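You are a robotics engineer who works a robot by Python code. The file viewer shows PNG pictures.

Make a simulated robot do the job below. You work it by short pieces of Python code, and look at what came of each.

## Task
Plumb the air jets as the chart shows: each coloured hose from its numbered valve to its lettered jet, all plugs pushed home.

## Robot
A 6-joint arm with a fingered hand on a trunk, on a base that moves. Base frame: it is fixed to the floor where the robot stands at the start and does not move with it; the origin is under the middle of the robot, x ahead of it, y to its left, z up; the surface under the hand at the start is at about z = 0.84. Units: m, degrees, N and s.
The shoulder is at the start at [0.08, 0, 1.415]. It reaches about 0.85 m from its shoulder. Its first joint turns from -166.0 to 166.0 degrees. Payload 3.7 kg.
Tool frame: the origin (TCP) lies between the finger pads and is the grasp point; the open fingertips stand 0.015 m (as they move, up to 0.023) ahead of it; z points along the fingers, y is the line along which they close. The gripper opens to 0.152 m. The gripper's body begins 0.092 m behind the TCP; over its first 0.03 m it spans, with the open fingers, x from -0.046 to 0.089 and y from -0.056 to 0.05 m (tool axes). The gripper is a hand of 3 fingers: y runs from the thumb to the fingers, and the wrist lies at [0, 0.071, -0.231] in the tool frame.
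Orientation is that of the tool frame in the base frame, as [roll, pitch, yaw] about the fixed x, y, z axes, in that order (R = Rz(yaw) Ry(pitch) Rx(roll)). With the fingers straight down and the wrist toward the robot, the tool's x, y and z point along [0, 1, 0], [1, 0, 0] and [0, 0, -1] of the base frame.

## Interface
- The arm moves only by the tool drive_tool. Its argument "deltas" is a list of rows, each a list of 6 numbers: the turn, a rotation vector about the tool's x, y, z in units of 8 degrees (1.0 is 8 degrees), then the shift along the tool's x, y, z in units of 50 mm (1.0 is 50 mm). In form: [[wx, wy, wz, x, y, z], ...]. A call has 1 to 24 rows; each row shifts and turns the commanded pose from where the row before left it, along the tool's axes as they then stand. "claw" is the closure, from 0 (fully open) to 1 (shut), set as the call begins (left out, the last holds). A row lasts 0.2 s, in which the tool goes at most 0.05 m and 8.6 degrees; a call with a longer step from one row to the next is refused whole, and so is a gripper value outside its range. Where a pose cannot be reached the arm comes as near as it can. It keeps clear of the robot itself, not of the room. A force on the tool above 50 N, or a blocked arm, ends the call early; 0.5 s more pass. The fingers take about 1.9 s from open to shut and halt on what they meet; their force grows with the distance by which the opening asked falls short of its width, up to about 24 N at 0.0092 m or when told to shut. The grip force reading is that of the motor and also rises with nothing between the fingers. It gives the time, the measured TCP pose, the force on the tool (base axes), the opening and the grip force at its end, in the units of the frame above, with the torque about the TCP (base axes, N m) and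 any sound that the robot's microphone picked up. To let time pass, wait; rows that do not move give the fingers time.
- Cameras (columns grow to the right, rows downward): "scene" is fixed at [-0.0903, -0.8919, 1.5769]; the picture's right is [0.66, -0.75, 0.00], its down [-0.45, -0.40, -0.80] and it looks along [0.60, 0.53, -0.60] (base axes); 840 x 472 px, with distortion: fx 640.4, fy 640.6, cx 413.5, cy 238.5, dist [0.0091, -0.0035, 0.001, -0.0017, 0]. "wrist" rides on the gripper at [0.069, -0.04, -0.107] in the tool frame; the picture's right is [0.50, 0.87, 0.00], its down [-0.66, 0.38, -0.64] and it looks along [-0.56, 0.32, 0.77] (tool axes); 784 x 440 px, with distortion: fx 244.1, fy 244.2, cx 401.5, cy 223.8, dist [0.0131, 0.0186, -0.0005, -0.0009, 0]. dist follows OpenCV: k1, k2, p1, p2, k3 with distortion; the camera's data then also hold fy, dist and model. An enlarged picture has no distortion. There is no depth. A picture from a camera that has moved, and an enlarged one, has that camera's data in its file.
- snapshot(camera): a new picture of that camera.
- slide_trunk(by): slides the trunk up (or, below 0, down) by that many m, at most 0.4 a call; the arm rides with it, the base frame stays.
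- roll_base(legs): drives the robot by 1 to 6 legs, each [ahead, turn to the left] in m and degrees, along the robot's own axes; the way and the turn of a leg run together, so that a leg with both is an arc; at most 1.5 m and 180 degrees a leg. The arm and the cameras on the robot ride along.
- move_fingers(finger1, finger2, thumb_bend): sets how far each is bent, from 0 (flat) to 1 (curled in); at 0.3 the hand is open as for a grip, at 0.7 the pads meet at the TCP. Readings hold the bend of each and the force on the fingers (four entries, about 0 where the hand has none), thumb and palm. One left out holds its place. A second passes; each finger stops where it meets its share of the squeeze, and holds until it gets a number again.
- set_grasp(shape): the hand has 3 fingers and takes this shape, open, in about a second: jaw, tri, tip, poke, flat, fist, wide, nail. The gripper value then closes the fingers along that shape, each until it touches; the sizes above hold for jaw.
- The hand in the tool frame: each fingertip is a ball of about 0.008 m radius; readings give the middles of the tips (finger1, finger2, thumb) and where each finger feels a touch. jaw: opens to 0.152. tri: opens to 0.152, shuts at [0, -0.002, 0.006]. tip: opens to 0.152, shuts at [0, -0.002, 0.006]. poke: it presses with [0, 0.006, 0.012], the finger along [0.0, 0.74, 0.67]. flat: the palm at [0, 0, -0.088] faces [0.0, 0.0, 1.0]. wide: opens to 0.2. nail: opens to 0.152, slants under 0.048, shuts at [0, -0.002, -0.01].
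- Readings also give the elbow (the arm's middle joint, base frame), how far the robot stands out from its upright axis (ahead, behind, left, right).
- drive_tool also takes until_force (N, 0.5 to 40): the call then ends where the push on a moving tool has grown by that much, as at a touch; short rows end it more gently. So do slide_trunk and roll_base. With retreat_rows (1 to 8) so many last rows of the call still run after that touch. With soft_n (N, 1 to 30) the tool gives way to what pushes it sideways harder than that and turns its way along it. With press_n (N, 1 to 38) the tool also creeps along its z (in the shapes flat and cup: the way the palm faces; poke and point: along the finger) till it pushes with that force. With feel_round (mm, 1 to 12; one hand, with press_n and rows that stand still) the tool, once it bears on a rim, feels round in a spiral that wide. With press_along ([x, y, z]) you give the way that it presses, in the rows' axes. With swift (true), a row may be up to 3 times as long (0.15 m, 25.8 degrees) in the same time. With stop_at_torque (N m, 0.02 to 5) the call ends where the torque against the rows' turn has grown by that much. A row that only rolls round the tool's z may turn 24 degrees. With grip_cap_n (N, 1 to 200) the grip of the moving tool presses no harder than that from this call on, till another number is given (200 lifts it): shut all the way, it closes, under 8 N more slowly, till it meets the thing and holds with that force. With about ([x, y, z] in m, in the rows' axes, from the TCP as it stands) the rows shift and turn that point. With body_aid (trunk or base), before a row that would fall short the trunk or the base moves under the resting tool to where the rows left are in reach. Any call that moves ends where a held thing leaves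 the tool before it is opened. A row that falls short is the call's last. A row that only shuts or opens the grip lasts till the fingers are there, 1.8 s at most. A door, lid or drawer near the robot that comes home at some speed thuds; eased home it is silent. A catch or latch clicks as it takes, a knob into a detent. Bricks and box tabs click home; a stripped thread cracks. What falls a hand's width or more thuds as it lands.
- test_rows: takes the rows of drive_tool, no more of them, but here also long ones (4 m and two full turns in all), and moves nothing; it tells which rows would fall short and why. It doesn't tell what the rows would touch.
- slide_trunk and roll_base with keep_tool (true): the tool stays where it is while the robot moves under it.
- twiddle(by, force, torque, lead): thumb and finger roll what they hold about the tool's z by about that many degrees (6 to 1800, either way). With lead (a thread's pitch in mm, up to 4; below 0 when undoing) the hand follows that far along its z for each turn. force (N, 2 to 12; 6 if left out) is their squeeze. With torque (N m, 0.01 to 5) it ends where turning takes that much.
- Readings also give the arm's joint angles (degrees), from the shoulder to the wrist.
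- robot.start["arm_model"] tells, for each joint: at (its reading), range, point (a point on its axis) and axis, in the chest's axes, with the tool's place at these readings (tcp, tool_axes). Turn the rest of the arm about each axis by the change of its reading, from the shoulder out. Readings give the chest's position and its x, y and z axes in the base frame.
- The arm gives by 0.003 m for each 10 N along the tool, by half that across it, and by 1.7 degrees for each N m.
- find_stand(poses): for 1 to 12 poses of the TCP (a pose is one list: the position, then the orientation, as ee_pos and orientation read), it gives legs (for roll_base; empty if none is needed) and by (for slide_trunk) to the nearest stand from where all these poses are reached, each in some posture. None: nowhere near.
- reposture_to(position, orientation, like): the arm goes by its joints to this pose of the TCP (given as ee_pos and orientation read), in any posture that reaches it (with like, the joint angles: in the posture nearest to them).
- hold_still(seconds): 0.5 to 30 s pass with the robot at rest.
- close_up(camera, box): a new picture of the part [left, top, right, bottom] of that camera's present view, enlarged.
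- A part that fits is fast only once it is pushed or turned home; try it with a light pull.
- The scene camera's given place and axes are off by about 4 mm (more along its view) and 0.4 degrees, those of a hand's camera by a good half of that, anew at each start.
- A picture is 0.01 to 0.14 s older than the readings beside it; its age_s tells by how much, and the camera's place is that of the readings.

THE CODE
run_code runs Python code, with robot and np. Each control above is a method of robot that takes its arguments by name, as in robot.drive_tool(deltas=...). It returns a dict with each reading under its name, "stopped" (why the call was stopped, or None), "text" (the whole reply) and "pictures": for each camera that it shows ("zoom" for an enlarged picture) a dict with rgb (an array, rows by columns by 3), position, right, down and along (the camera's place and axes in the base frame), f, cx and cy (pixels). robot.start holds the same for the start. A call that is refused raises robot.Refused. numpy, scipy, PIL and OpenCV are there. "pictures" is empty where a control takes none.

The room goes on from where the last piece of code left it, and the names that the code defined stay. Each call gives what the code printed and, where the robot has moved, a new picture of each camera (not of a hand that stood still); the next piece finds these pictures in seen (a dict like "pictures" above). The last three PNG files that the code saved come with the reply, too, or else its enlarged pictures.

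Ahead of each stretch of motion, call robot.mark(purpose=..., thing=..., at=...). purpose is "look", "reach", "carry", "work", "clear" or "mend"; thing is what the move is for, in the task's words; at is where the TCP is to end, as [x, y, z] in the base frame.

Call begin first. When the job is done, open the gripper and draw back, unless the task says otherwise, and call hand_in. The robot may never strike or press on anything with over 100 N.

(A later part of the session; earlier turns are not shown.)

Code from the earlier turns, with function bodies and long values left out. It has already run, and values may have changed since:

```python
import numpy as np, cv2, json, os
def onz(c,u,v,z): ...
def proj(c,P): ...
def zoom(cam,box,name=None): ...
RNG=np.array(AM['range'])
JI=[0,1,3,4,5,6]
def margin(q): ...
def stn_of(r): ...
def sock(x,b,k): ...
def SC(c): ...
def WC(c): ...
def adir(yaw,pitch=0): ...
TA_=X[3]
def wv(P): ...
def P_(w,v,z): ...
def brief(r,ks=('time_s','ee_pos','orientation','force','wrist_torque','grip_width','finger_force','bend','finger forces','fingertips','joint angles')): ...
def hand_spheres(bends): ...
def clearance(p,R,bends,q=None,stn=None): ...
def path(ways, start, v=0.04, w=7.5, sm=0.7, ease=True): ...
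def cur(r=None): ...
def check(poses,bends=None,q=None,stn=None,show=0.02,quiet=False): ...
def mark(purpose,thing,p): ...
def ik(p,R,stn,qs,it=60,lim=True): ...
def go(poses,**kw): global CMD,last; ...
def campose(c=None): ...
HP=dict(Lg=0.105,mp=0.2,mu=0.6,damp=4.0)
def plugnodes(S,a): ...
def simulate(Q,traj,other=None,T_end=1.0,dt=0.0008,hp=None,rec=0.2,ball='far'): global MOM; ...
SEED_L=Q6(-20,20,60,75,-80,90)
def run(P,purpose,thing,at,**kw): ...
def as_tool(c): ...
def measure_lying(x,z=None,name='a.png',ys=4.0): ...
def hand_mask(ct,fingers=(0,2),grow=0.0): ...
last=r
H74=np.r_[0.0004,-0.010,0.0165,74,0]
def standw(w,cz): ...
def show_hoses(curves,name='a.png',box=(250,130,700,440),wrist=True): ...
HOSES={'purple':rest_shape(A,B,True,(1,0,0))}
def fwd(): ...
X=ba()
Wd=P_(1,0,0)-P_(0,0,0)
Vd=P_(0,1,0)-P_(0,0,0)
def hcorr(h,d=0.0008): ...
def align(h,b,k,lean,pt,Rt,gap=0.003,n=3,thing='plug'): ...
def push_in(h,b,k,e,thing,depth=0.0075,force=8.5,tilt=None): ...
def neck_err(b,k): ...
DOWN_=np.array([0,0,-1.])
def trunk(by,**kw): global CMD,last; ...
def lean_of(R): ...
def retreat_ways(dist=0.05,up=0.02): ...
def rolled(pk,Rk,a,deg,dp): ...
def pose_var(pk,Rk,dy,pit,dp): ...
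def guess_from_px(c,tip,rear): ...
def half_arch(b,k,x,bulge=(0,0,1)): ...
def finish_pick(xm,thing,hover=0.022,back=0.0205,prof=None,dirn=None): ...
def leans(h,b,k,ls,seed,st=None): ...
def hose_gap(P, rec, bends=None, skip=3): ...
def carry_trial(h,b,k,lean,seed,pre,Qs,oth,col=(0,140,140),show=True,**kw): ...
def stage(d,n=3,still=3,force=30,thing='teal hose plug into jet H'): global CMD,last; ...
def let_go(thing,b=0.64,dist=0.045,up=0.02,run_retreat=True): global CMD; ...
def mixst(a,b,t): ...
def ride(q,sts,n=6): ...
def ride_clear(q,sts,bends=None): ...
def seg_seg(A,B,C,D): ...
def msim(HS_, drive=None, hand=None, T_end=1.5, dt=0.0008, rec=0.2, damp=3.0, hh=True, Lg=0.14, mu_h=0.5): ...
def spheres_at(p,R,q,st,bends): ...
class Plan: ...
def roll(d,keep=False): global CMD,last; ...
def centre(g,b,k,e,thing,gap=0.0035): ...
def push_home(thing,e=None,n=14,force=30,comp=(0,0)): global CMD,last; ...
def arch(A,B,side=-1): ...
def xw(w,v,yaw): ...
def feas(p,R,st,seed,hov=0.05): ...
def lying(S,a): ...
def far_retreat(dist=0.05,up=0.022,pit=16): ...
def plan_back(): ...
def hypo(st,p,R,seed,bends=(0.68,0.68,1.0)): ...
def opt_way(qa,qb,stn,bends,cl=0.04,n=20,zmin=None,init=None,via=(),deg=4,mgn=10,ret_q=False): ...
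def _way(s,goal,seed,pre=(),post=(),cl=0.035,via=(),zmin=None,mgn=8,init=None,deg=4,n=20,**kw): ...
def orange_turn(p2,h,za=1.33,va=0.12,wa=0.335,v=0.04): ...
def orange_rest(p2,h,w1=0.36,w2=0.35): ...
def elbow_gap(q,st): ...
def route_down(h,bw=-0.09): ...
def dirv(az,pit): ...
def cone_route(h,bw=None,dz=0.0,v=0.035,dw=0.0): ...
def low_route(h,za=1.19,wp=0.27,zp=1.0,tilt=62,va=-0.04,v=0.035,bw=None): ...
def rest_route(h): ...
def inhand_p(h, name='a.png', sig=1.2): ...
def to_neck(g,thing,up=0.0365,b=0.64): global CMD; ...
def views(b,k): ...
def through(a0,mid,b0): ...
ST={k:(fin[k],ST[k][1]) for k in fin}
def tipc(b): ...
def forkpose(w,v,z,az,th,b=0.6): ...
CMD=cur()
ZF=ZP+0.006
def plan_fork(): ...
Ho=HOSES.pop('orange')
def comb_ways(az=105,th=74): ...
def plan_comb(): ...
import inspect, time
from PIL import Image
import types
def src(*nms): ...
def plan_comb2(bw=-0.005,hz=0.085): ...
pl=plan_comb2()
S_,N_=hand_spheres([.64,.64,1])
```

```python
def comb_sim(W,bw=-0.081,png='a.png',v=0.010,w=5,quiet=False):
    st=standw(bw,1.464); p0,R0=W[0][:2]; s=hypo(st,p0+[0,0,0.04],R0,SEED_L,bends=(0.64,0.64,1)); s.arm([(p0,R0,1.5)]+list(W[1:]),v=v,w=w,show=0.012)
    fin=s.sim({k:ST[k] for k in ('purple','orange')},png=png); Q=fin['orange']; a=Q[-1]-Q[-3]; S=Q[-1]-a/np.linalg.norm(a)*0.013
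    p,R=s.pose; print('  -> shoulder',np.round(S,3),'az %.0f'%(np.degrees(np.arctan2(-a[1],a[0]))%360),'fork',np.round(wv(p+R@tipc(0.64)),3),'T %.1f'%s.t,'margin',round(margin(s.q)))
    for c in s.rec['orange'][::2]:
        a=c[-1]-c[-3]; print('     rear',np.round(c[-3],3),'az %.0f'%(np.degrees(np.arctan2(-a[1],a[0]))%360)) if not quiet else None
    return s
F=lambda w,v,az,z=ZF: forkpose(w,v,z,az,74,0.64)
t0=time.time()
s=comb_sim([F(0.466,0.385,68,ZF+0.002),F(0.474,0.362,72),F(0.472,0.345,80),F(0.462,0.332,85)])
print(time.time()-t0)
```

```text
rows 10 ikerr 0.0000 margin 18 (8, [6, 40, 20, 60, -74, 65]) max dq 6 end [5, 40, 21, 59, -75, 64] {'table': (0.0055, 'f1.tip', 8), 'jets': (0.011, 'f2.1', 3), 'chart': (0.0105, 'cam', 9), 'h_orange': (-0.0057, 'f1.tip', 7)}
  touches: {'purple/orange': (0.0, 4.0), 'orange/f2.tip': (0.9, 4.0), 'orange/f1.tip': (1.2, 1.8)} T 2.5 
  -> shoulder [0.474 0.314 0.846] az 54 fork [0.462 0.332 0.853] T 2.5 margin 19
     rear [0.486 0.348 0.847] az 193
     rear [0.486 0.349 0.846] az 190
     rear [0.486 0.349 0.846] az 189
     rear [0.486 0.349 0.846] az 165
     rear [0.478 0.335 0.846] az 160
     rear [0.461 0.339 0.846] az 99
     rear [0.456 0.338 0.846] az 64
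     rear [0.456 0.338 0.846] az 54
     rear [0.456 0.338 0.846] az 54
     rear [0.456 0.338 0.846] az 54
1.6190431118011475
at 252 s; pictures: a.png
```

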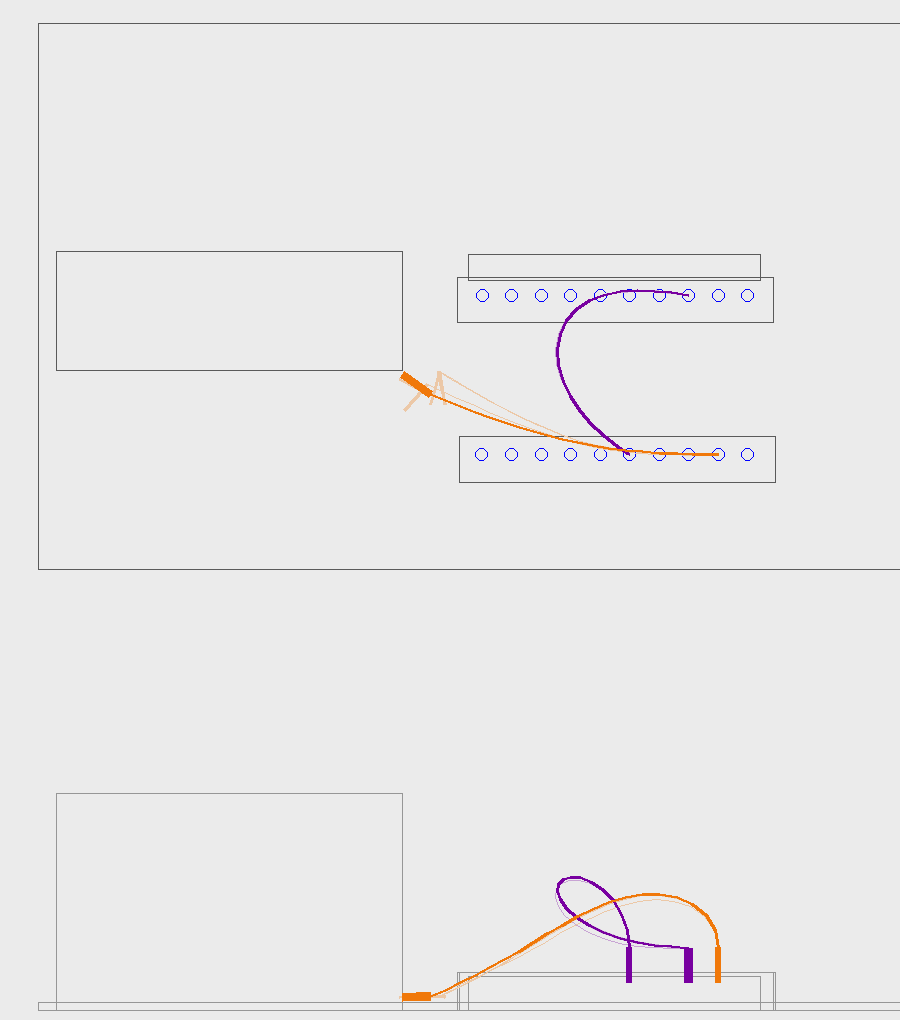

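```python
for W in ([F(0.466,0.385,68,ZF+0.002),F(0.470,0.362,72),F(0.464,0.346,76),F(0.450,0.336,76)],
          [F(0.466,0.385,68,ZF+0.002),F(0.468,0.362,72),F(0.458,0.344,76),F(0.446,0.333,76)],
          [F(0.466,0.385,68,ZF+0.002),F(0.474,0.360,70),F(0.466,0.343,72),F(0.446,0.333,72)],
          [F(0.466,0.385,68,ZF+0.002),F(0.464,0.362,72),F(0.456,0.344,76),F(0.448,0.33,76)]):
    s=comb_sim(W,v=0.007)
```

```text
rows 14 ikerr 0.0000 margin 36 (8, [8, 31, 38, 60, -72, 76]) max dq 4 end [6, 27, 46, 59, -74, 79] {'table': (0.0055, 'f1.tip', 12), 'jets': (0.0098, 'f2.1', 5), 'h_orange': (-0.0097, 'f1.tip', 9)}
  touches: {'purple/orange': (0.0, 4.8), 'orange/f1.tip': (1.5, 3.6), 'orange/f2.tip': (1.7, 4.8)} T 3.3 
  -> shoulder [0.443 0.307 0.846] az 100 fork [0.45  0.336 0.853] T 3.3 margin 41
     rear [0.486 0.348 0.847] az 193
     rear [0.486 0.349 0.846] az 190
     rear [0.486 0.349 0.846] az 189
     rear [0.486 0.349 0.846] az 189
     rear [0.486 0.347 0.846] az 175
     rear [0.478 0.341 0.846] az 164
     rear [0.468 0.334 0.846] az 157
     rear [0.459 0.329 0.846] az 155
     rear [0.457 0.33  0.846] az 149
     rear [0.455 0.333 0.846] az 136
     rear [0.451 0.336 0.846] az 117
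     rear [0.449 0.337 0.846] az 108
rows 14 ikerr 0.0000 margin 37 (0, [12, 25, 57, 57, -78, 89]) max dq 4 end [5, 25, 48, 58, -75, 80] {'table': (0.0055, 'f1.tip', 12), 'jets': (0.008, 'f2.1', 9), 'h_orange': (-0.0078, 'f1.tip', 9)}
  touches: {'purple/orange': (0.0, 4.8), 'orange/f2.tip': (1.2, 4.8), 'orange/f1.tip': (1.4, 3.0)} T 3.3 
  -> shoulder [0.45  0.305 0.846] az 76 fork [0.446 0.333 0.853] T 3.3 margin 40
     rear [0.486 0.348 0.847] az 193
     rear [0.486 0.349 0.846] az 190
     rear [0.486 0.349 0.846] az 189
     rear [0.486 0.349 0.846] az 189
     rear [0.485 0.344 0.846] az 179
     rear [0.474 0.338 0.846] az 167
     rear [0.463 0.332 0.846] az 157
     rear [0.453 0.328 0.846] az 147
     rear [0.445 0.334 0.846] az 106
     rear [0.443 0.334 0.846] az 82
     rear [0.442 0.334 0.846] az 77
     rear [0.442 0.334 0.846] az 76
rows 15 ikerr 0.0000 margin 37 (7, [9, 31, 39, 60, -70, 78]) max dq 4 end [5, 23, 52, 59, -72, 84] {'table': (0.0055, 'f1.tip', 13), 'jets': (0.0102, 'f2.1', 4), 'h_orange': (-0.0072, 'f1.tip', 9)}
  touches: {'purple/orange': (0.0, 5.0), 'orange/f2.tip': (1.4, 5.0), 'orange/f1.tip': (1.6, 3.0)} T 3.5 
  -> shoulder [0.454 0.307 0.846] az 67 fork [0.446 0.333 0.853] T 3.5 margin 43
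     rear [0.486 0.348 0.847] az 193
     rear [0.486 0.349 0.846] az 190
     rear [0.486 0.349 0.846] az 189
     rear [0.486 0.349 0.846] az 189
     rear [0.486 0.35  0.846] az 167
     rear [0.48  0.343 0.846] az 153
     rear [0.47  0.334 0.846] az 149
     rear [0.455 0.331 0.846] az 137
     rear [0.446 0.335 0.846] az 104
     rear [0.443 0.335 0.846] az 89
     rear [0.442 0.335 0.846] az 76
     rear [0.442 0.335 0.846] az 70
     rear [0.442 0.335 0.846] az 68
rows 14 ikerr 0.0000 margin 37 (0, [12, 25, 57, 57, -78, 89]) max dq 4 end [5, 26, 47, 59, -74, 80] {'table': (0.0055, 'f1.tip', 12), 'jets': (0.0056, 'f2.1', 8), 'h_orange': (-0.0071, 'f1.tip', 7)}
  touches: {'purple/orange': (0.0, 4.8), 'orange/f2.tip': (1.2, 4.8), 'orange/f1.tip': (1.3, 2.8)} T 3.3 
  -> shoulder [0.459 0.306 0.846] az 59 fork [0.448 0.33  0.853] T 3.3 margin 41
     rear [0.486 0.348 0.847] az 193
     rear [0.486 0.349 0.846] az 190
     rear [0.486 0.349 0.846] az 189
     rear [0.486 0.349 0.846] az 189
     rear [0.482 0.343 0.846] az 181
     rear [0.472 0.337 0.846] az 169
     rear [0.462 0.331 0.846] az 156
     rear [0.451 0.33  0.846] az 126
     rear [0.444 0.332 0.846] az 70
     rear [0.444 0.332 0.846] az 59
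     rear [0.444 0.332 0.846] az 59
     rear [0.444 0.332 0.846] az 59
at 252 s; pictures: a.png
```

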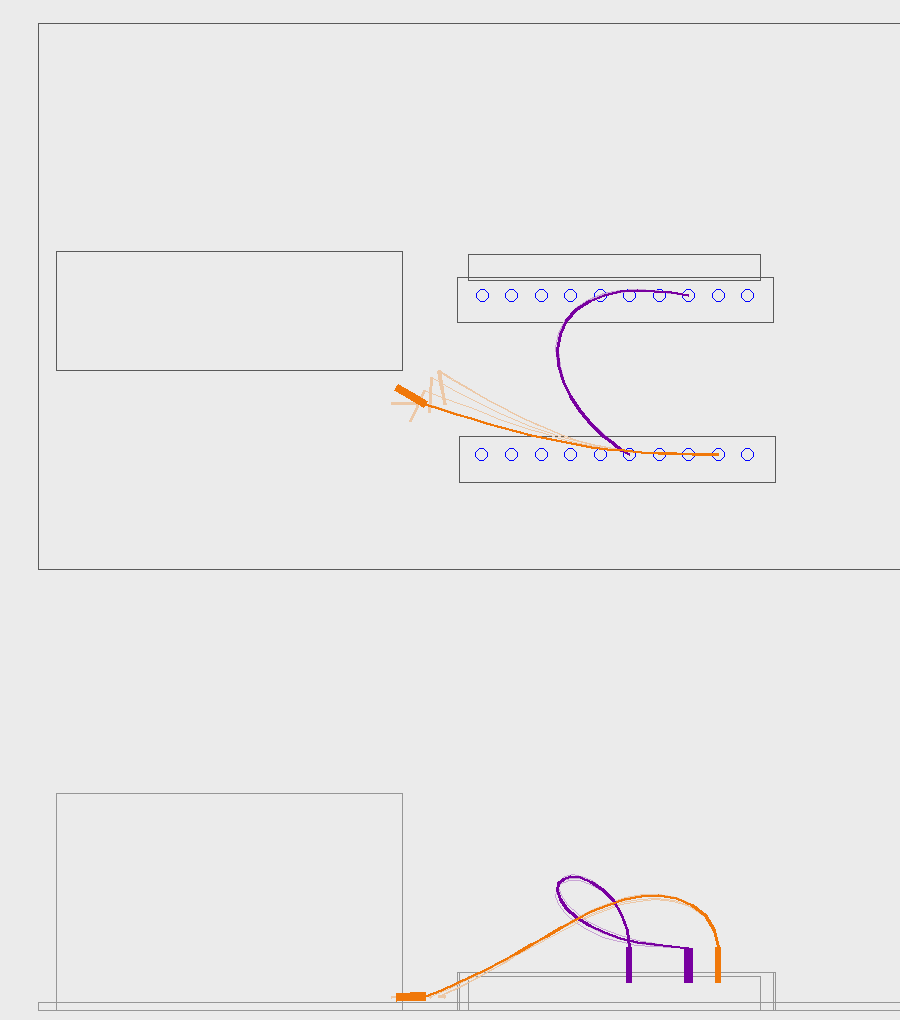

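```python
pl=Plan([.64,.64,1]); p_,R_=F(0.466,0.385,68,ZF+0.002)
pl.way((p_+[0,0,0.07],R_),SEED_L,pre=retreat_ways(0.045,0.025),post=[(p_+[0,0,0.032],R_,0.5)],cl=0.035,v=0.048,w=8.2,zmin=0.92); pl.show(H74,2); print(pl.ok)
fin=pl.sim(ST)
```

```text
rows 23 ikerr 0.0000 margin 8 (13, [36, 8, 110, 49, -107, 53]) max dq 13 end [11, 26, 54, 57, -77, 88] {'nozzles': (0.024, 'f3.0', 0), 'plugH': (0.0139, 'f1.tip', 0), 'plugI': (0.008, 'f1.tip', 0), 'h_teal': (0.0159, 'f1.tip', 0), 'h_orange': (0.0037, 'f1.tip', 0)}
0.0 [0.392 0.7   0.891] [ 0.02  0.05 -1.  ] 185 [ 59  14  60  35 -60 -80]
0.4 [0.356 0.697 0.917] [ 0.01  0.02 -1.  ] 184 [ 64   8  74  34 -71 -77]
0.8 [0.337 0.671 0.959] [-0.04 -0.16 -0.99] 180 [ 63   2  94  31 -87 -58]
1.2 [0.341 0.66  0.981] [-0.07 -0.37 -0.93] 175 [ 60   2 101  32 -98 -37]
1.6 [0.369 0.661 0.991] [-0.05 -0.57 -0.82] 172 [  55    6  100   35 -103  -16]
2.0 [0.399 0.648 1.003] [ 0.01 -0.73 -0.69] 170 [  50    9  100   40 -105    5]
2.4 [0.413 0.609 1.014] [ 0.07 -0.84 -0.53] 169 [  43    9  104   45 -106   29]
2.8 [0.408 0.552 1.018] [ 0.14 -0.92 -0.37] 170 [  36    8  110   49 -107   53]
3.2 [0.401 0.492 1.01 ] [ 0.2  -0.95 -0.23] 177 [  29    7  112   51 -105   74]
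3.6 [0.414 0.437 0.986] [ 0.26 -0.96 -0.1 ] 196 [  21   10  103   53 -100   89]
4.0 [0.454 0.386 0.942] [ 0.34 -0.94 -0.02] 231 [ 14  19  80  54 -88  95]
4.4 [0.474 0.365 0.895] [ 0.37 -0.93 -0.  ] 248 [ 12  26  59  56 -79  91]
5.1 [0.475 0.365 0.882] [ 0.37 -0.93 -0.  ] 248 [ 11  26  54  57 -77  88]
True
  touches: {'purple/orange': (0.0, 6.6)} T 5.1
at 252 s; pictures: a.png
```

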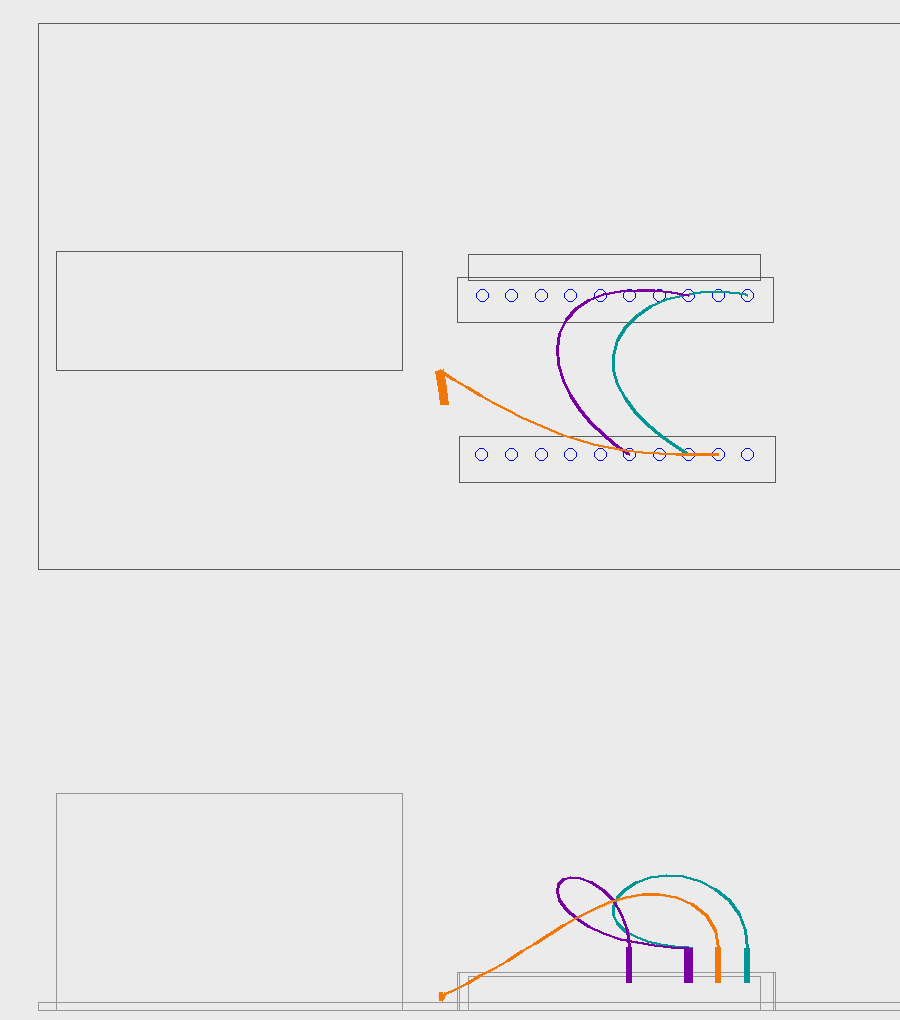

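```python
P=pl.steps[0][1]
run(P,'reach','orange hose, loose plug',F(0.466,0.385,68,ZF+0.002)[0])
show_hoses([(Ho,(0,255,255)),(HOSES['purple'],(255,255,0))],name='b.png',box=(350,230,600,400))
```

```text
err mm [ 0.6 -0.5 -1.8] deg [0.06 0.19 0.1 ]
stopped: None | time_s 257.0 | ee_pos [0.5058, -0.3282, 0.8934] | force [-0.3, -0.4, 0.2] | wrist_torque [0.0, 0.01, 0.01] | bend [0.64, 0.64, 1.0] | finger forces [0.0, 0.0, 0.1, 0.0, 0.0, 0.0] | joint angles [11.5, 27.1, 0.0, 52.6, 57.2, -76.4, 87.0] | chest position [-0.045, -0.4126, 1.464]
   extra: {"joints allow a turn about the tool's z of": [60.0, -40.0]}
at 257 s; pictures: scene, wrist, b.png
```

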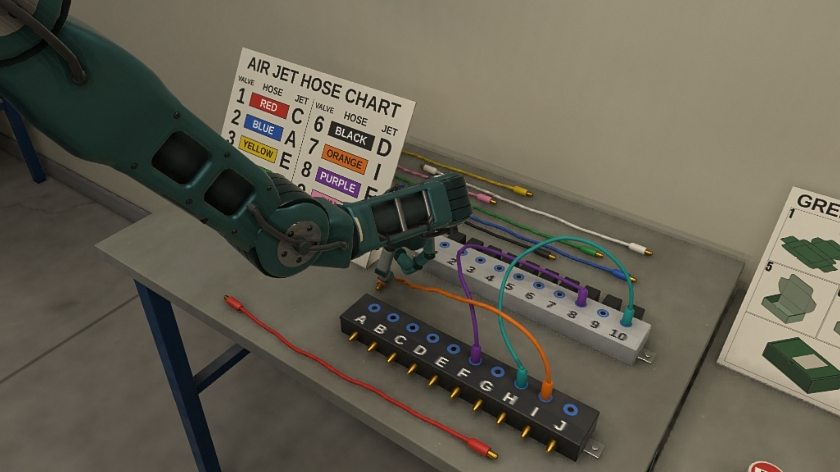

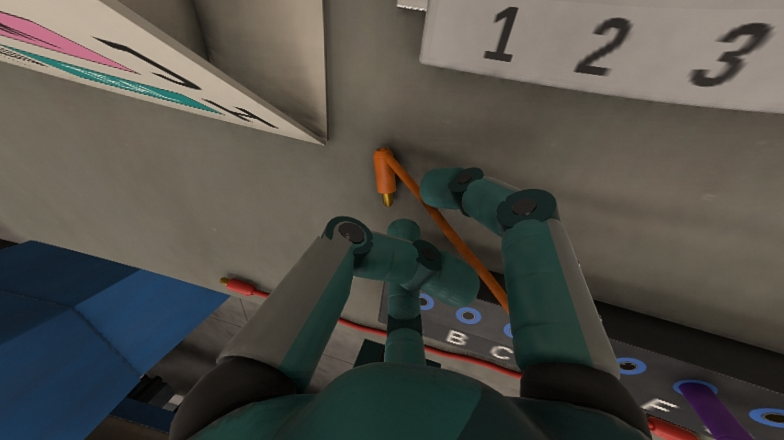

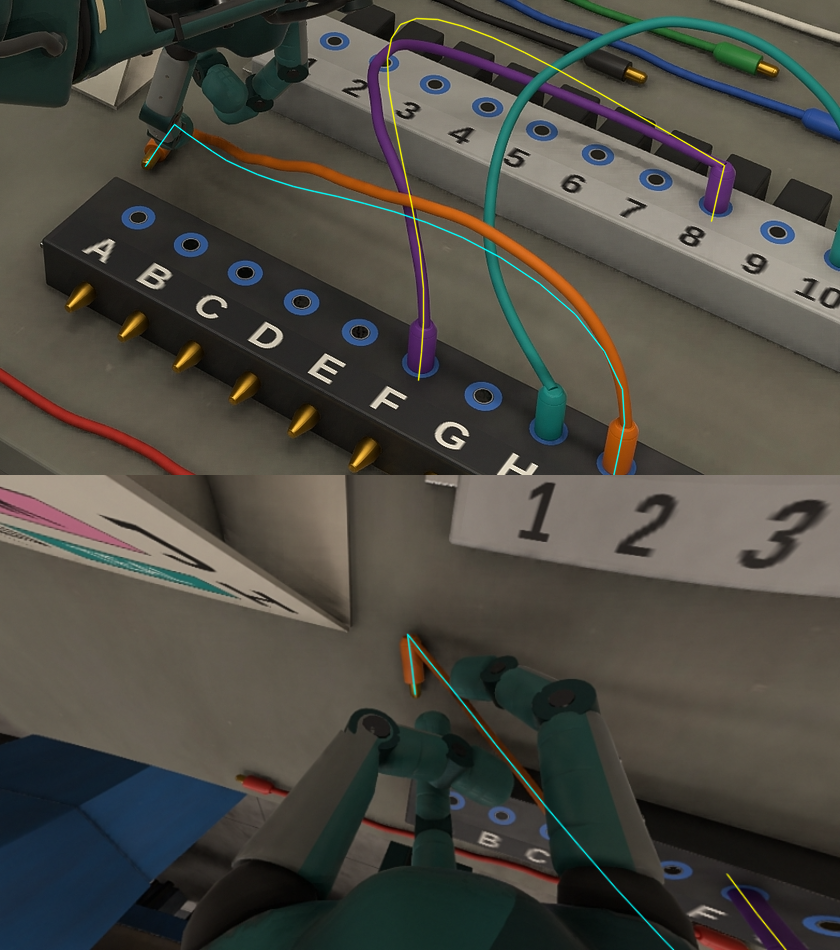

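```python
W=[F(0.467,0.385,68,ZF+0.004)+(1.3,),F(0.468,0.362,72,ZF+0.0005),F(0.459,0.344,76,ZF+0.0005),F(0.446,0.333,76,ZF+0.0005)]
P=path(W,CMD,v=0.006,w=5); check(P,show=0.012)
run(P,'work','orange hose, loose plug',W[-1][0],until_force=5)
z=zoom('wrist',(250,100,560,300),'a.png')
```

```text
rows 16 ikerr 0.0000 margin 33 (8, [9, 32, 35, 60, -71, 76]) max dq 3 end [5, 27, 45, 59, -74, 79] {'table': (0.006, 'f1.tip', 14), 'jets': (0.0086, 'f2.1', 10), 'h_orange': (-0.0087, 'f1.tip', 10)}
  err mm [-0.7  0.4  1.3] deg [-0.25  0.34  0.01]
stopped: None | time_s 260.9 | ee_pos [0.4782, -0.2774, 0.863] | force [-0.6, -1.3, -0.1] | wrist_torque [0.0, 0.02, -0.04] | bend [0.64, 0.64, 1.0] | finger forces [0.1, 0.1, 0.1, 0.0, 0.1, 0.0] | joint angles [5.3, 27.0, 0.0, 45.6, 58.4, -74.1, 79.7] | chest position [-0.0453, -0.4124, 1.464]
   extra: {"joints allow a turn about the tool's z of": [70.0, -20.0]}
at 261 s; pictures: scene, wrist, a.png
```

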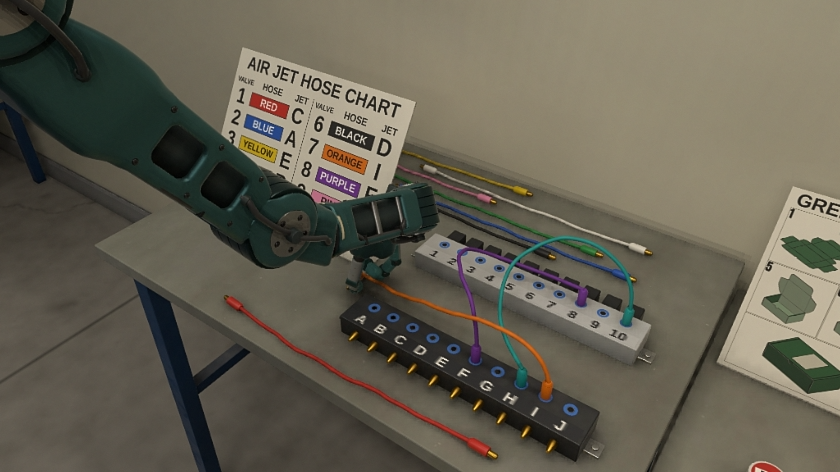

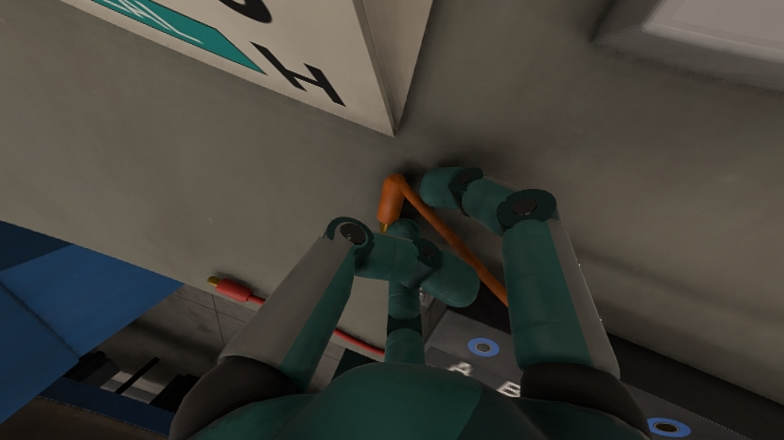

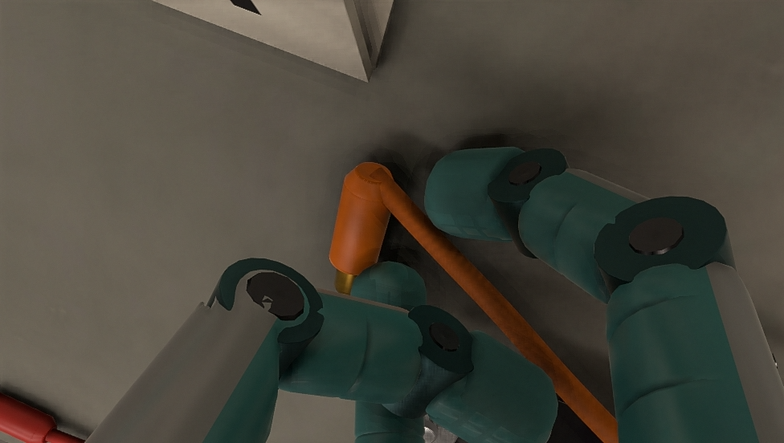

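```python
c=WC(z); x0=guess_from_px(c,(342,297),(371,178)); print(wv(x0[:3]),np.degrees(x0[3]-TA_))
xm=measure_lying(x0,ys=15); print('rear',wv(xm[:3]-adir(xm[3])*0.03),'tip',wv(xm[:3]+adir(xm[3])*0.013))
pc,Rc=campose(); S_,N_=hand_spheres([.64,.64,1]); print('tips',wv(pc+Rc@S_[9,:3]),wv(pc+Rc@S_[19,:3]))
```

```text
[0.4247 0.3129 0.8466] -176.89531814126852
plug [0.4282 0.3133 0.8466] yaw -176.7 shift mm [ 3.6 -0.   0. ] [79] 0.146
rear [0.4582 0.3115 0.8466] tip [0.4152 0.3141 0.8466]
tips [0.4609 0.3343 0.8548] [0.4281 0.3262 0.8549]
at 261 s; pictures: a.png
```

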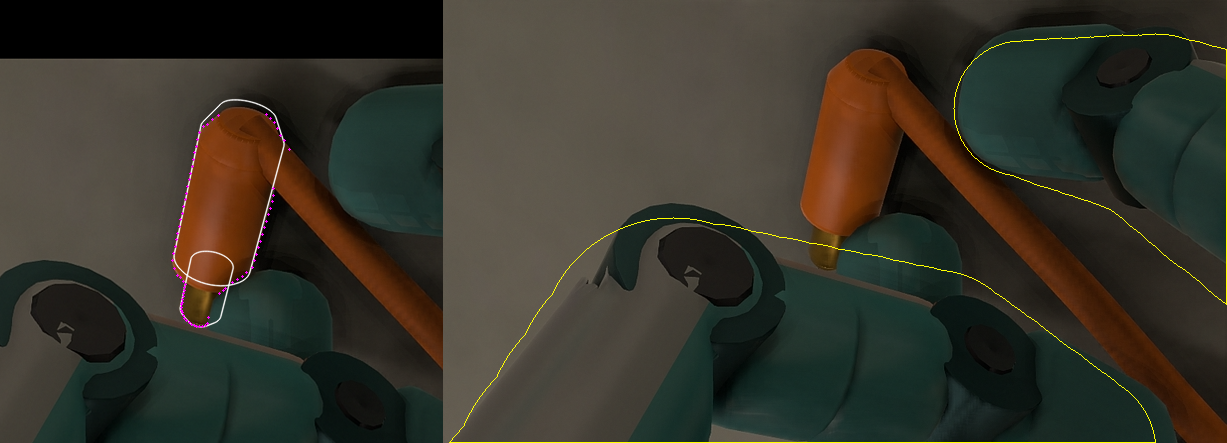

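```python
xr=xm.copy(); Sx=wv(xr[:3]); ax=wv(adir(xr[3]))
b0=plugnodes(Sx,ax)[::-1]
Q=ST['orange'][0].copy(); t=np.clip((np.arange(25)-2)/20,0,1)[:,None]; Q=Q+(b0[0]-Q[-3])*t**1.5; Q[-3:]=b0
fin,_=msim({'purple':ST['purple'],'orange':(Q,(1,1))},T_end=1.0) if False else (None,None)
Qo=simulate(Q,[(0,wv(sock(X,0,8)),DOWN_)],other=(Sx,ax),T_end=1.5,hp=dict(HP,damp=8),ball='far')[0]
print(np.round(Qo[-8:],4))
show_hoses([(Qo,(0,255,255))],name='b.png',box=(330,240,470,330))
```

```text
[[0.4377 0.4142 0.8768]
 [0.4418 0.3939 0.8699]
 [0.4458 0.3735 0.8635]
 [0.4499 0.3529 0.8576]
 [0.454  0.3323 0.852 ]
 [0.4582 0.3115 0.8466]
 [0.4362 0.3128 0.8466]
 [0.4152 0.3141 0.8466]]
at 261 s; pictures: b.png
```

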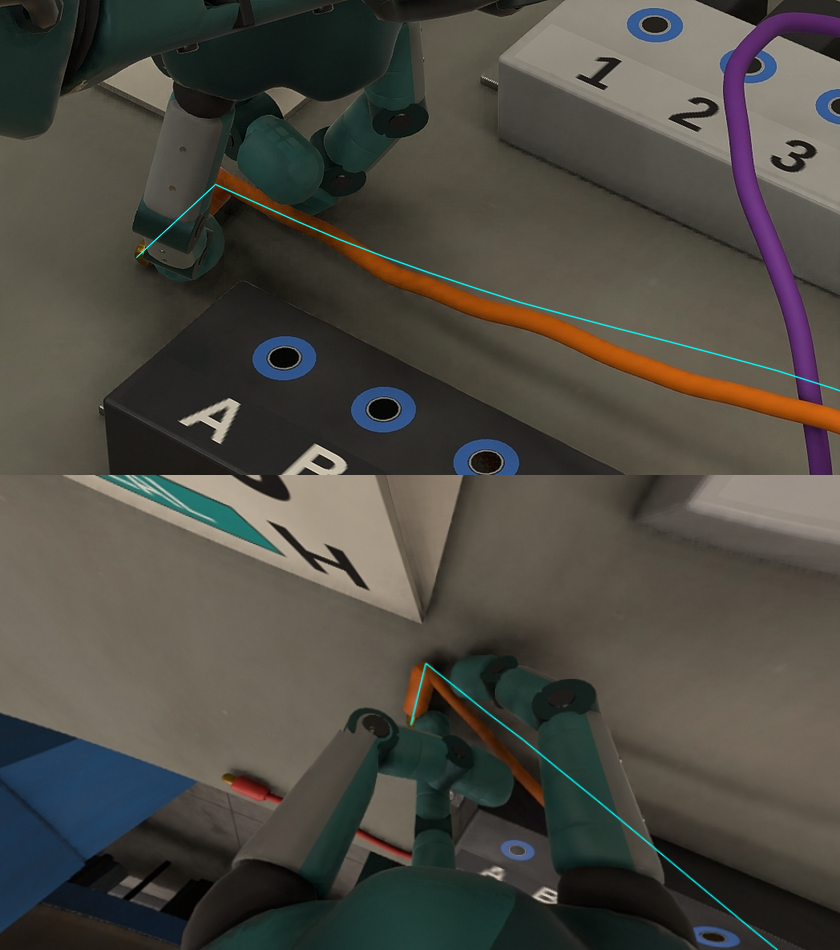

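```python
def hose_px(c,lo,hi):
    hsv=cv2.cvtColor(c['rgb'],cv2.COLOR_RGB2HSV); return cv2.inRange(hsv,np.array(lo),np.array(hi))>0
zs=SC(zoom('scene',(330,240,470,330))); zw=WC(zoom('wrist',(350,150,560,330)))
ms=hose_px(zs,(5,170,70),(18,255,255)); mw=hose_px(zw,(4,170,50),(18,255,255))
from scipy.ndimage import distance_transform_edt as edt, map_coordinates
ds=edt(ms)-edt(~ms); dw=edt(mw)-edt(~mw)
for v_ in (0.32,0.33,0.34,0.35,0.36,0.37,0.385):
    G=np.array([P_(w_,v_,z_) for w_ in np.arange(0.41,0.47,0.0005) for z_ in np.arange(0.843,0.89,0.0005)])
    a=proj(zs,G); b=proj(zw,G); sc=map_coordinates(ds,a.T[::-1],order=1,cval=-99)+map_coordinates(dw,b.T[::-1],order=1,cval=-99)*0.7
    i=sc.argmax(); print(v_,np.round(wv(G[i]),4),round(sc[i],1))
Image.fromarray(np.hstack([cv2.resize(np.uint8(ms*255),(600,400)),cv2.resize(np.uint8(mw*255),(600,400))])).save('a.png')
```

```text
0.32 [0.455  0.32   0.8545] 17.4
0.33 [0.451  0.33   0.8585] 14.1
0.34 [0.4475 0.34   0.861 ] 15.4
0.35 [0.4445 0.35   0.8645] 15.4
0.36 [0.441  0.36   0.8685] 13.3
0.37 [0.438  0.37   0.8725] 11.6
0.385 [0.432  0.385  0.8785] 18.7
at 261 s; pictures: a.png
```

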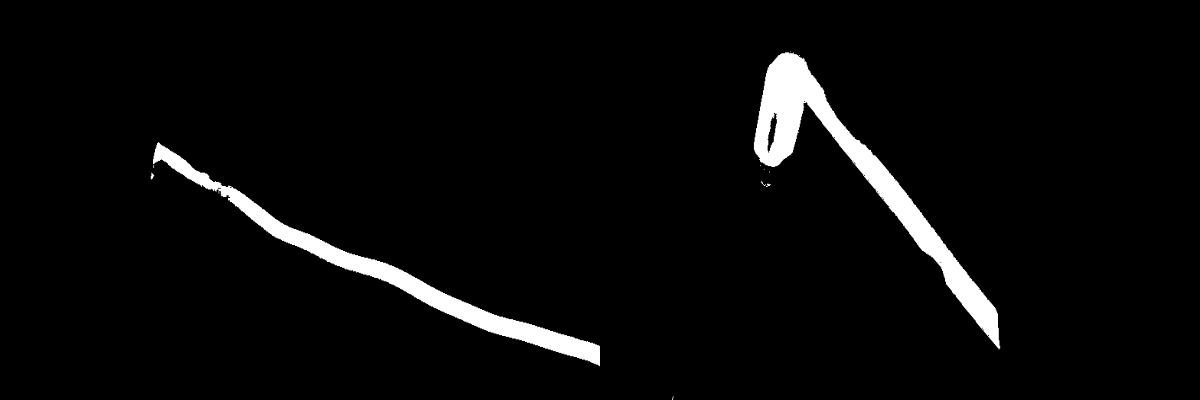

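```python
pc,Rc=campose(); HPIN=np.array([0.0006,0.0065,0.006]); d=P_(0.451,0.329,0.8572)-(pc+Rc@HPIN); print(wv(d))
p,R=CMD; mark('mend','orange hose, loose plug',p+d); go([(p+d*0.7,R),(p+d,R)])
r=robot.move_fingers(finger1=0.76,finger2=0.76); last=r; brief(r,('time_s','ee_pos','force','bend','finger forces','fingertips')); CMD=cur()
z=zoom('wrist',(250,100,560,300),'a.png')
```

```text
[0.0051 0.0016 0.0013]
  err mm [ 0.9  0.3 -1.4] deg [-0.17  0.23  0.01]
stopped: None | time_s 262.2 | ee_pos [0.4851, -0.2786, 0.8616] | force [-1.2, 0.1, 0.1] | wrist_torque [0.0, 0.02, 0.01] | bend [0.64, 0.64, 1.0] | finger forces [0.0, 0.0, 0.0, 0.0, 0.1, 0.0] | joint angles [5.4, 28.8, 0.0, 42.3, 58.8, -73.4, 78.3] | chest position [-0.0453, -0.4125, 1.464]
   extra: {"joints allow a turn about the tool's z of": [70.0, -20.0]}
stopped: None | time_s 263.0 | ee_pos [0.4849, -0.2785, 0.8614] | force [-0.1, -0.6, 1.4] | bend [0.72, 0.72, 1.0] | finger forces [0.0, 0.1, 0.0, 0.0, 0.0, 0.0] | fingertips [[0.0062, 0.0029, 0.0033], [-0.006, 0.0039, 0.002], [0.0002, 0.0291, -0.0401]]
   extra: {'mean force': [-0.12, -0.26, 0.13]}
at 263 s; pictures: scene, wrist, a.png
```

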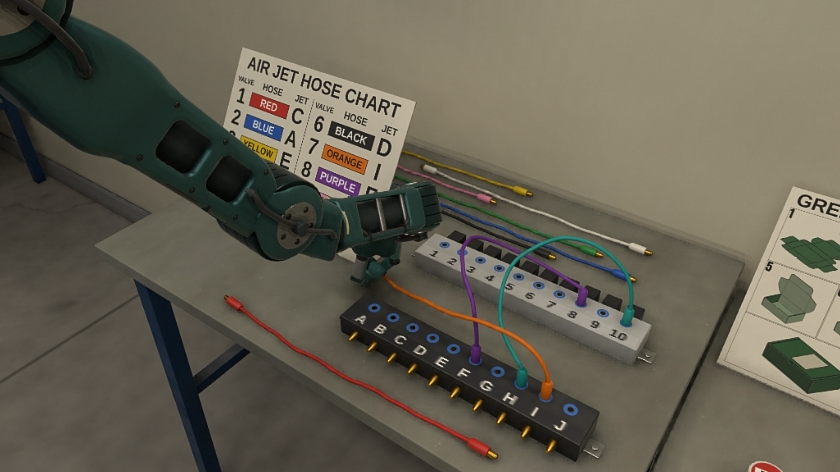

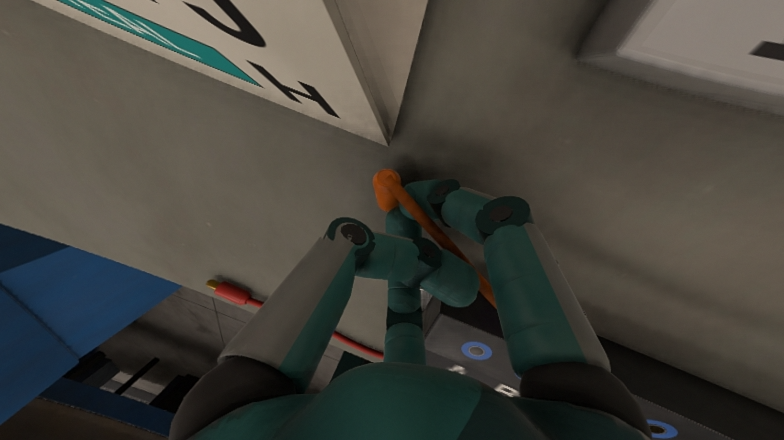

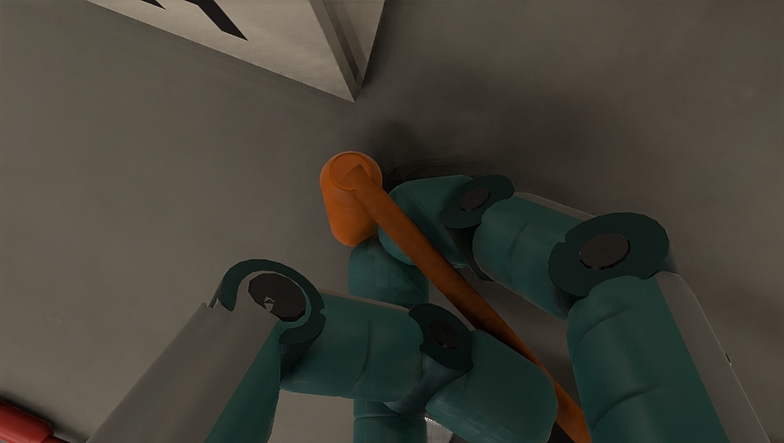

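```python
zs=SC(zoom('scene',(335,245,425,305))); zw=WC(zoom('wrist',(330,140,480,260)))
ms=hose_px(zs,(5,170,60),(18,255,255)); mw=hose_px(zw,(4,170,50),(18,255,255))
ds=edt(ms)-edt(~ms); dw=edt(mw)-edt(~mw)
for v_ in (0.31,0.32,0.33,0.34,0.35,0.36):
    G=np.array([P_(w_,v_,z_) for w_ in np.arange(0.41,0.48,0.0005) for z_ in np.arange(0.843,0.90,0.0005)])
    a=proj(zs,G); b=proj(zw,G); sc=np.minimum(map_coordinates(ds,a.T[::-1],order=1,cval=-99),20)+np.minimum(map_coordinates(dw,b.T[::-1],order=1,cval=-99),20)*0.7
    i=sc.argmax(); print(v_,np.round(wv(G[i]),4),round(sc[i],1))
Image.fromarray(np.hstack([cv2.resize(zs['rgb'],(750,500)),cv2.resize(zw['rgb'],(625,500))])).save('a.png'); print(zs['rgb'].shape,zw['rgb'].shape)
pc,Rc=campose(); print([wv(pc+Rc@np.array(t)) for t in last['fingertips']])
```

```text
0.31 [0.4795 0.31   0.899 ] -129.1
0.32 [0.459  0.32   0.8585] -129.4
0.33 [0.456 0.33  0.864] -102.8
0.34 [0.4525 0.34   0.8695] -79.5
0.35 [0.45  0.35  0.873] -59.2
0.36 [0.4485 0.36   0.8755] -22.4
(475, 840, 3) (443, 784, 3)
[array([0.4558, 0.3296, 0.8587]), array([0.4436, 0.3279, 0.8598]), array([0.4411, 0.3641, 0.8934])]
at 264 s; pictures: a.png
```

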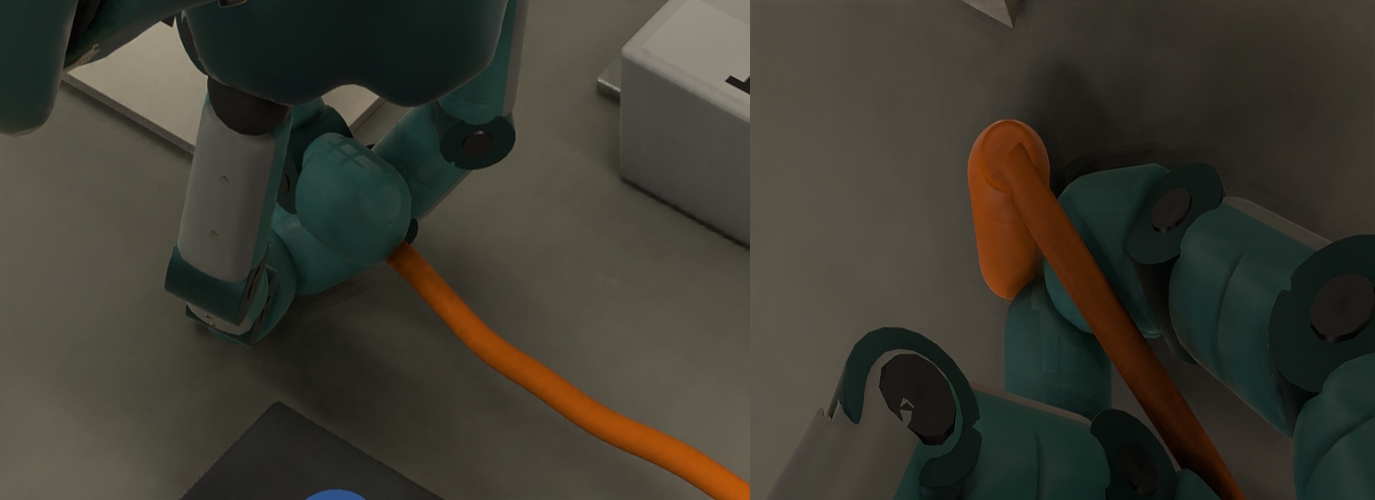

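```python
cw=zw; cw['mask']=hand_mask(as_tool(cw))
ray=lambda c,u,v:(c['along']+c['right']*(u-c['cx'])/c['f']+c['down']*(v-c['cy'])/c['f'])
print(zw['f'],zw['cx'],zw['cy'])
# picture was shown squeezed: map back
U=lambda x,y:((x-750)*784/625,y*443/500)
r_=ray(cw,*U(1010,158)); wd=(U(1049,160)[0]-U(968,160)[0]); D=0.014*cw['f']/wd; print('depth',D,'rear',wv(cw['position']+r_*D))
for z_ in (0.862,0.868,0.874): print(z_,wv(onz(cw,*U(1010,158),z_)))
r2=ray(cw,*U(1010,272)); wd=(U(1043,272)[0]-U(978,272)[0]); D=0.014*cw['f']/wd; print('shoulder',wv(cw['position']+r2*D))
for z_ in (0.846,0.85,0.854): print(z_,wv(onz(cw,*U(1010,272),z_)))
```

```text
903.7 378.6 309.4
depth 0.12451774691358025 rear [0.4672 0.3132 0.8654]
Traceback (most recent call last):
  File "code177", line 7, in <module>
    for z_ in (0.862,0.868,0.874): print(z_,wv(onz(cw,*U(1010,158),z_)))
                                               ~~~^^^^^^^^^^^^^^^^^^^^
  File "code2", line 16, in onz
    p,d=ray(c,u,v); return p+d*(z-p[2])/d[2]
    ^^^
ValueError: too many values to unpack (expected 2)
at 264 s; pictures: none, as the robot has not moved
```

```python
import linecache
L=linecache.getlines('code2')
exec(''.join(L[4:14]))
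del U
U_=lambda x,y:((x-750)*784/625,y*443/500)
for z_ in (0.862,0.868,0.874): print(z_,wv(onz(cw,*U_(1010,158),z_)))
for z_ in (0.846,0.85,0.854): print(z_,wv(onz(cw,*U_(1010,272),z_)))
# names I may have shadowed in the last calls
import dis
used=set()
for k,v in list(globals().items()):
    if isinstance(v,types.FunctionType):
        def names_(co):
            o=set(i.argval for i in dis.get_instructions(co) if i.opname=='LOAD_GLOBAL')
            for c_ in co.co_consts:
                if hasattr(c_,'co_code'): o|=names_(c_)
            return o
        for n in names_(v.__code__):
            if n in ('F','W','L','Q','G','D','s','t','c','z','d','p','R','r','a','b','i','fs','fin','ms','mw','ds','dw','zs','zw','sc','wd','U','cw','xm','xr','Sx','ax','b0','Qo','P','pl','st','o','m','q','bw','cz','az','x0','S_','N_','t0','pc','Rc','src','edt'): used.add((k,n))
print(sorted(used))
```

```text
0.862 [0.4655 0.3126 0.862 ]
0.868 [0.4684 0.3137 0.868 ]
0.874 [0.4713 0.3147 0.874 ]
0.846 [0.4399 0.3146 0.846 ]
0.85 [0.4424 0.3152 0.85  ]
0.854 [0.4449 0.3157 0.854 ]
[]
at 264 s; pictures: none, as the robot has not moved
```

```python
a0=plugnodes(wv(sock(X,0,8)),DOWN_); rear=np.array([0.467,0.313,0.866]); tip=np.array([0.431,0.316,0.8425]); a_=(tip-rear)/np.linalg.norm(tip-rear); b0=plugnodes(rear+a_*0.03,a_)[::-1]
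mid=np.array([[0.381,0.68,0.944],[0.380,0.63,0.958],[0.383,0.575,0.948],[0.403,0.50,0.917],[0.428,0.42,0.888],[0.4485,0.36,0.876],[0.460,0.33,0.871]])
Q0=through(a0,mid,b0); show_hoses([(Q0,(0,255,255)),(HOSES['purple'],(255,255,0))],name='b.png',box=(350,230,600,400))
S_,N_=hand_spheres([.72,.72,1]); print(S_[9],S_[19])
```

```text
len 0.440
[0.0044 0.0025 0.0002 0.008 ] [-0.0044  0.0025  0.0002  0.008 ]
at 264 s; pictures: b.png
```

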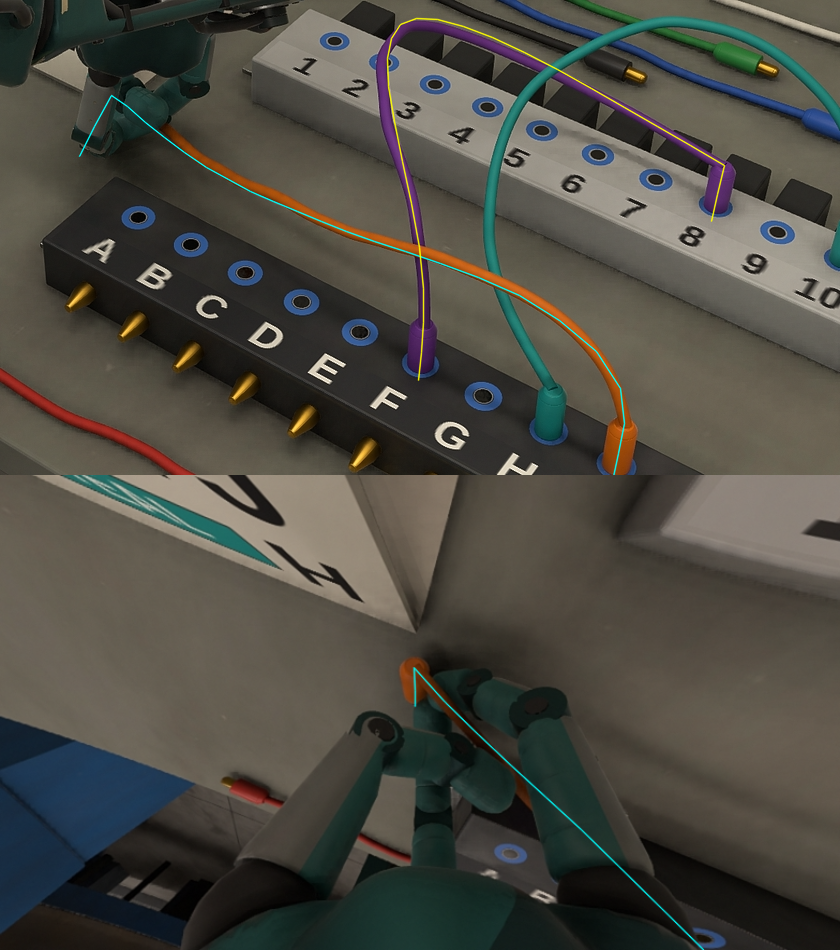

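```python
mid=np.array([[0.381,0.68,0.944],[0.380,0.63,0.958],[0.381,0.575,0.948],[0.397,0.50,0.919],[0.420,0.415,0.893],[0.440,0.357,0.877],[0.455,0.33,0.870]])
Q0=through(a0,mid,b0); STn=dict(ST); STn['orange']=(Q0,(1,0))
p,R=CMD
def lay_sim(dd,mu_h=0.8,v=0.008,show=True):
    pl=Plan([0.708,0.708,1]); pl.arm([(p+Wd*d[0]+Vd*d[1]+[0,0,d[2]],R) for d in dd],v=v,show=0.012)
    fin=pl.sim({k:STn[k] for k in ('purple','orange')},mu_h=mu_h)
    for c in pl.rec['orange'][::2]+[fin['orange']]:
        a=c[-1]-c[-3]; a/=np.linalg.norm(a); print('     rear',np.round(c[-3],3),'az %.0f pitch %.0f'%(np.degrees(np.arctan2(-a[1],a[0]))%360,-np.degrees(np.arcsin(a[2]))))
    return pl
pl=lay_sim([(0.012,0.002,0.02),(0.022,0.012,0.022),(0.020,0.035,0.012),(0.016,0.058,-0.006)])
```

```text
len 0.441
rows 13 ikerr 0.0124 margin 12 (10, [11, 43, 14, 61, -71, 62]) max dq 10 end [12, 50, 14, 63, -66, 53] {'table': (0.0061, 'f1.tip', 12), 'h_purple': (0.0074, 'flange', 12), 'h_orange': (-0.0061, 'f2.tip', 10)}
  touches: {'purple/orange': (0.0, 4.6), 'orange/f2.tip': (0.0, 3.2), 'orange/f1.tip': (0.1, 4.6), 'orange/f3.tip': (1.6, 4.6)} T 3.1 
     rear [0.467 0.313 0.866] az 185 pitch 33
     rear [0.462 0.319 0.876] az 126 pitch 49
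     rear [0.472 0.322 0.885] az 141 pitch 77
     rear [0.48  0.332 0.885] az 128 pitch 74
     rear [0.487 0.344 0.878] az 124 pitch 53
     rear [0.488 0.355 0.867] az 115 pitch 34
     rear [0.483 0.359 0.85 ] az 107 pitch 8
     rear [0.484 0.359 0.846] az 109 pitch 0
     rear [0.486 0.358 0.846] az 113 pitch 0
     rear [0.487 0.358 0.846] az 118 pitch 0
     rear [0.488 0.357 0.846] az 121 pitch 0
     rear [0.488 0.357 0.846] az 121 pitch 0
     rear [0.488 0.357 0.846] az 121 pitch 0
at 264 s; pictures: a.png
```

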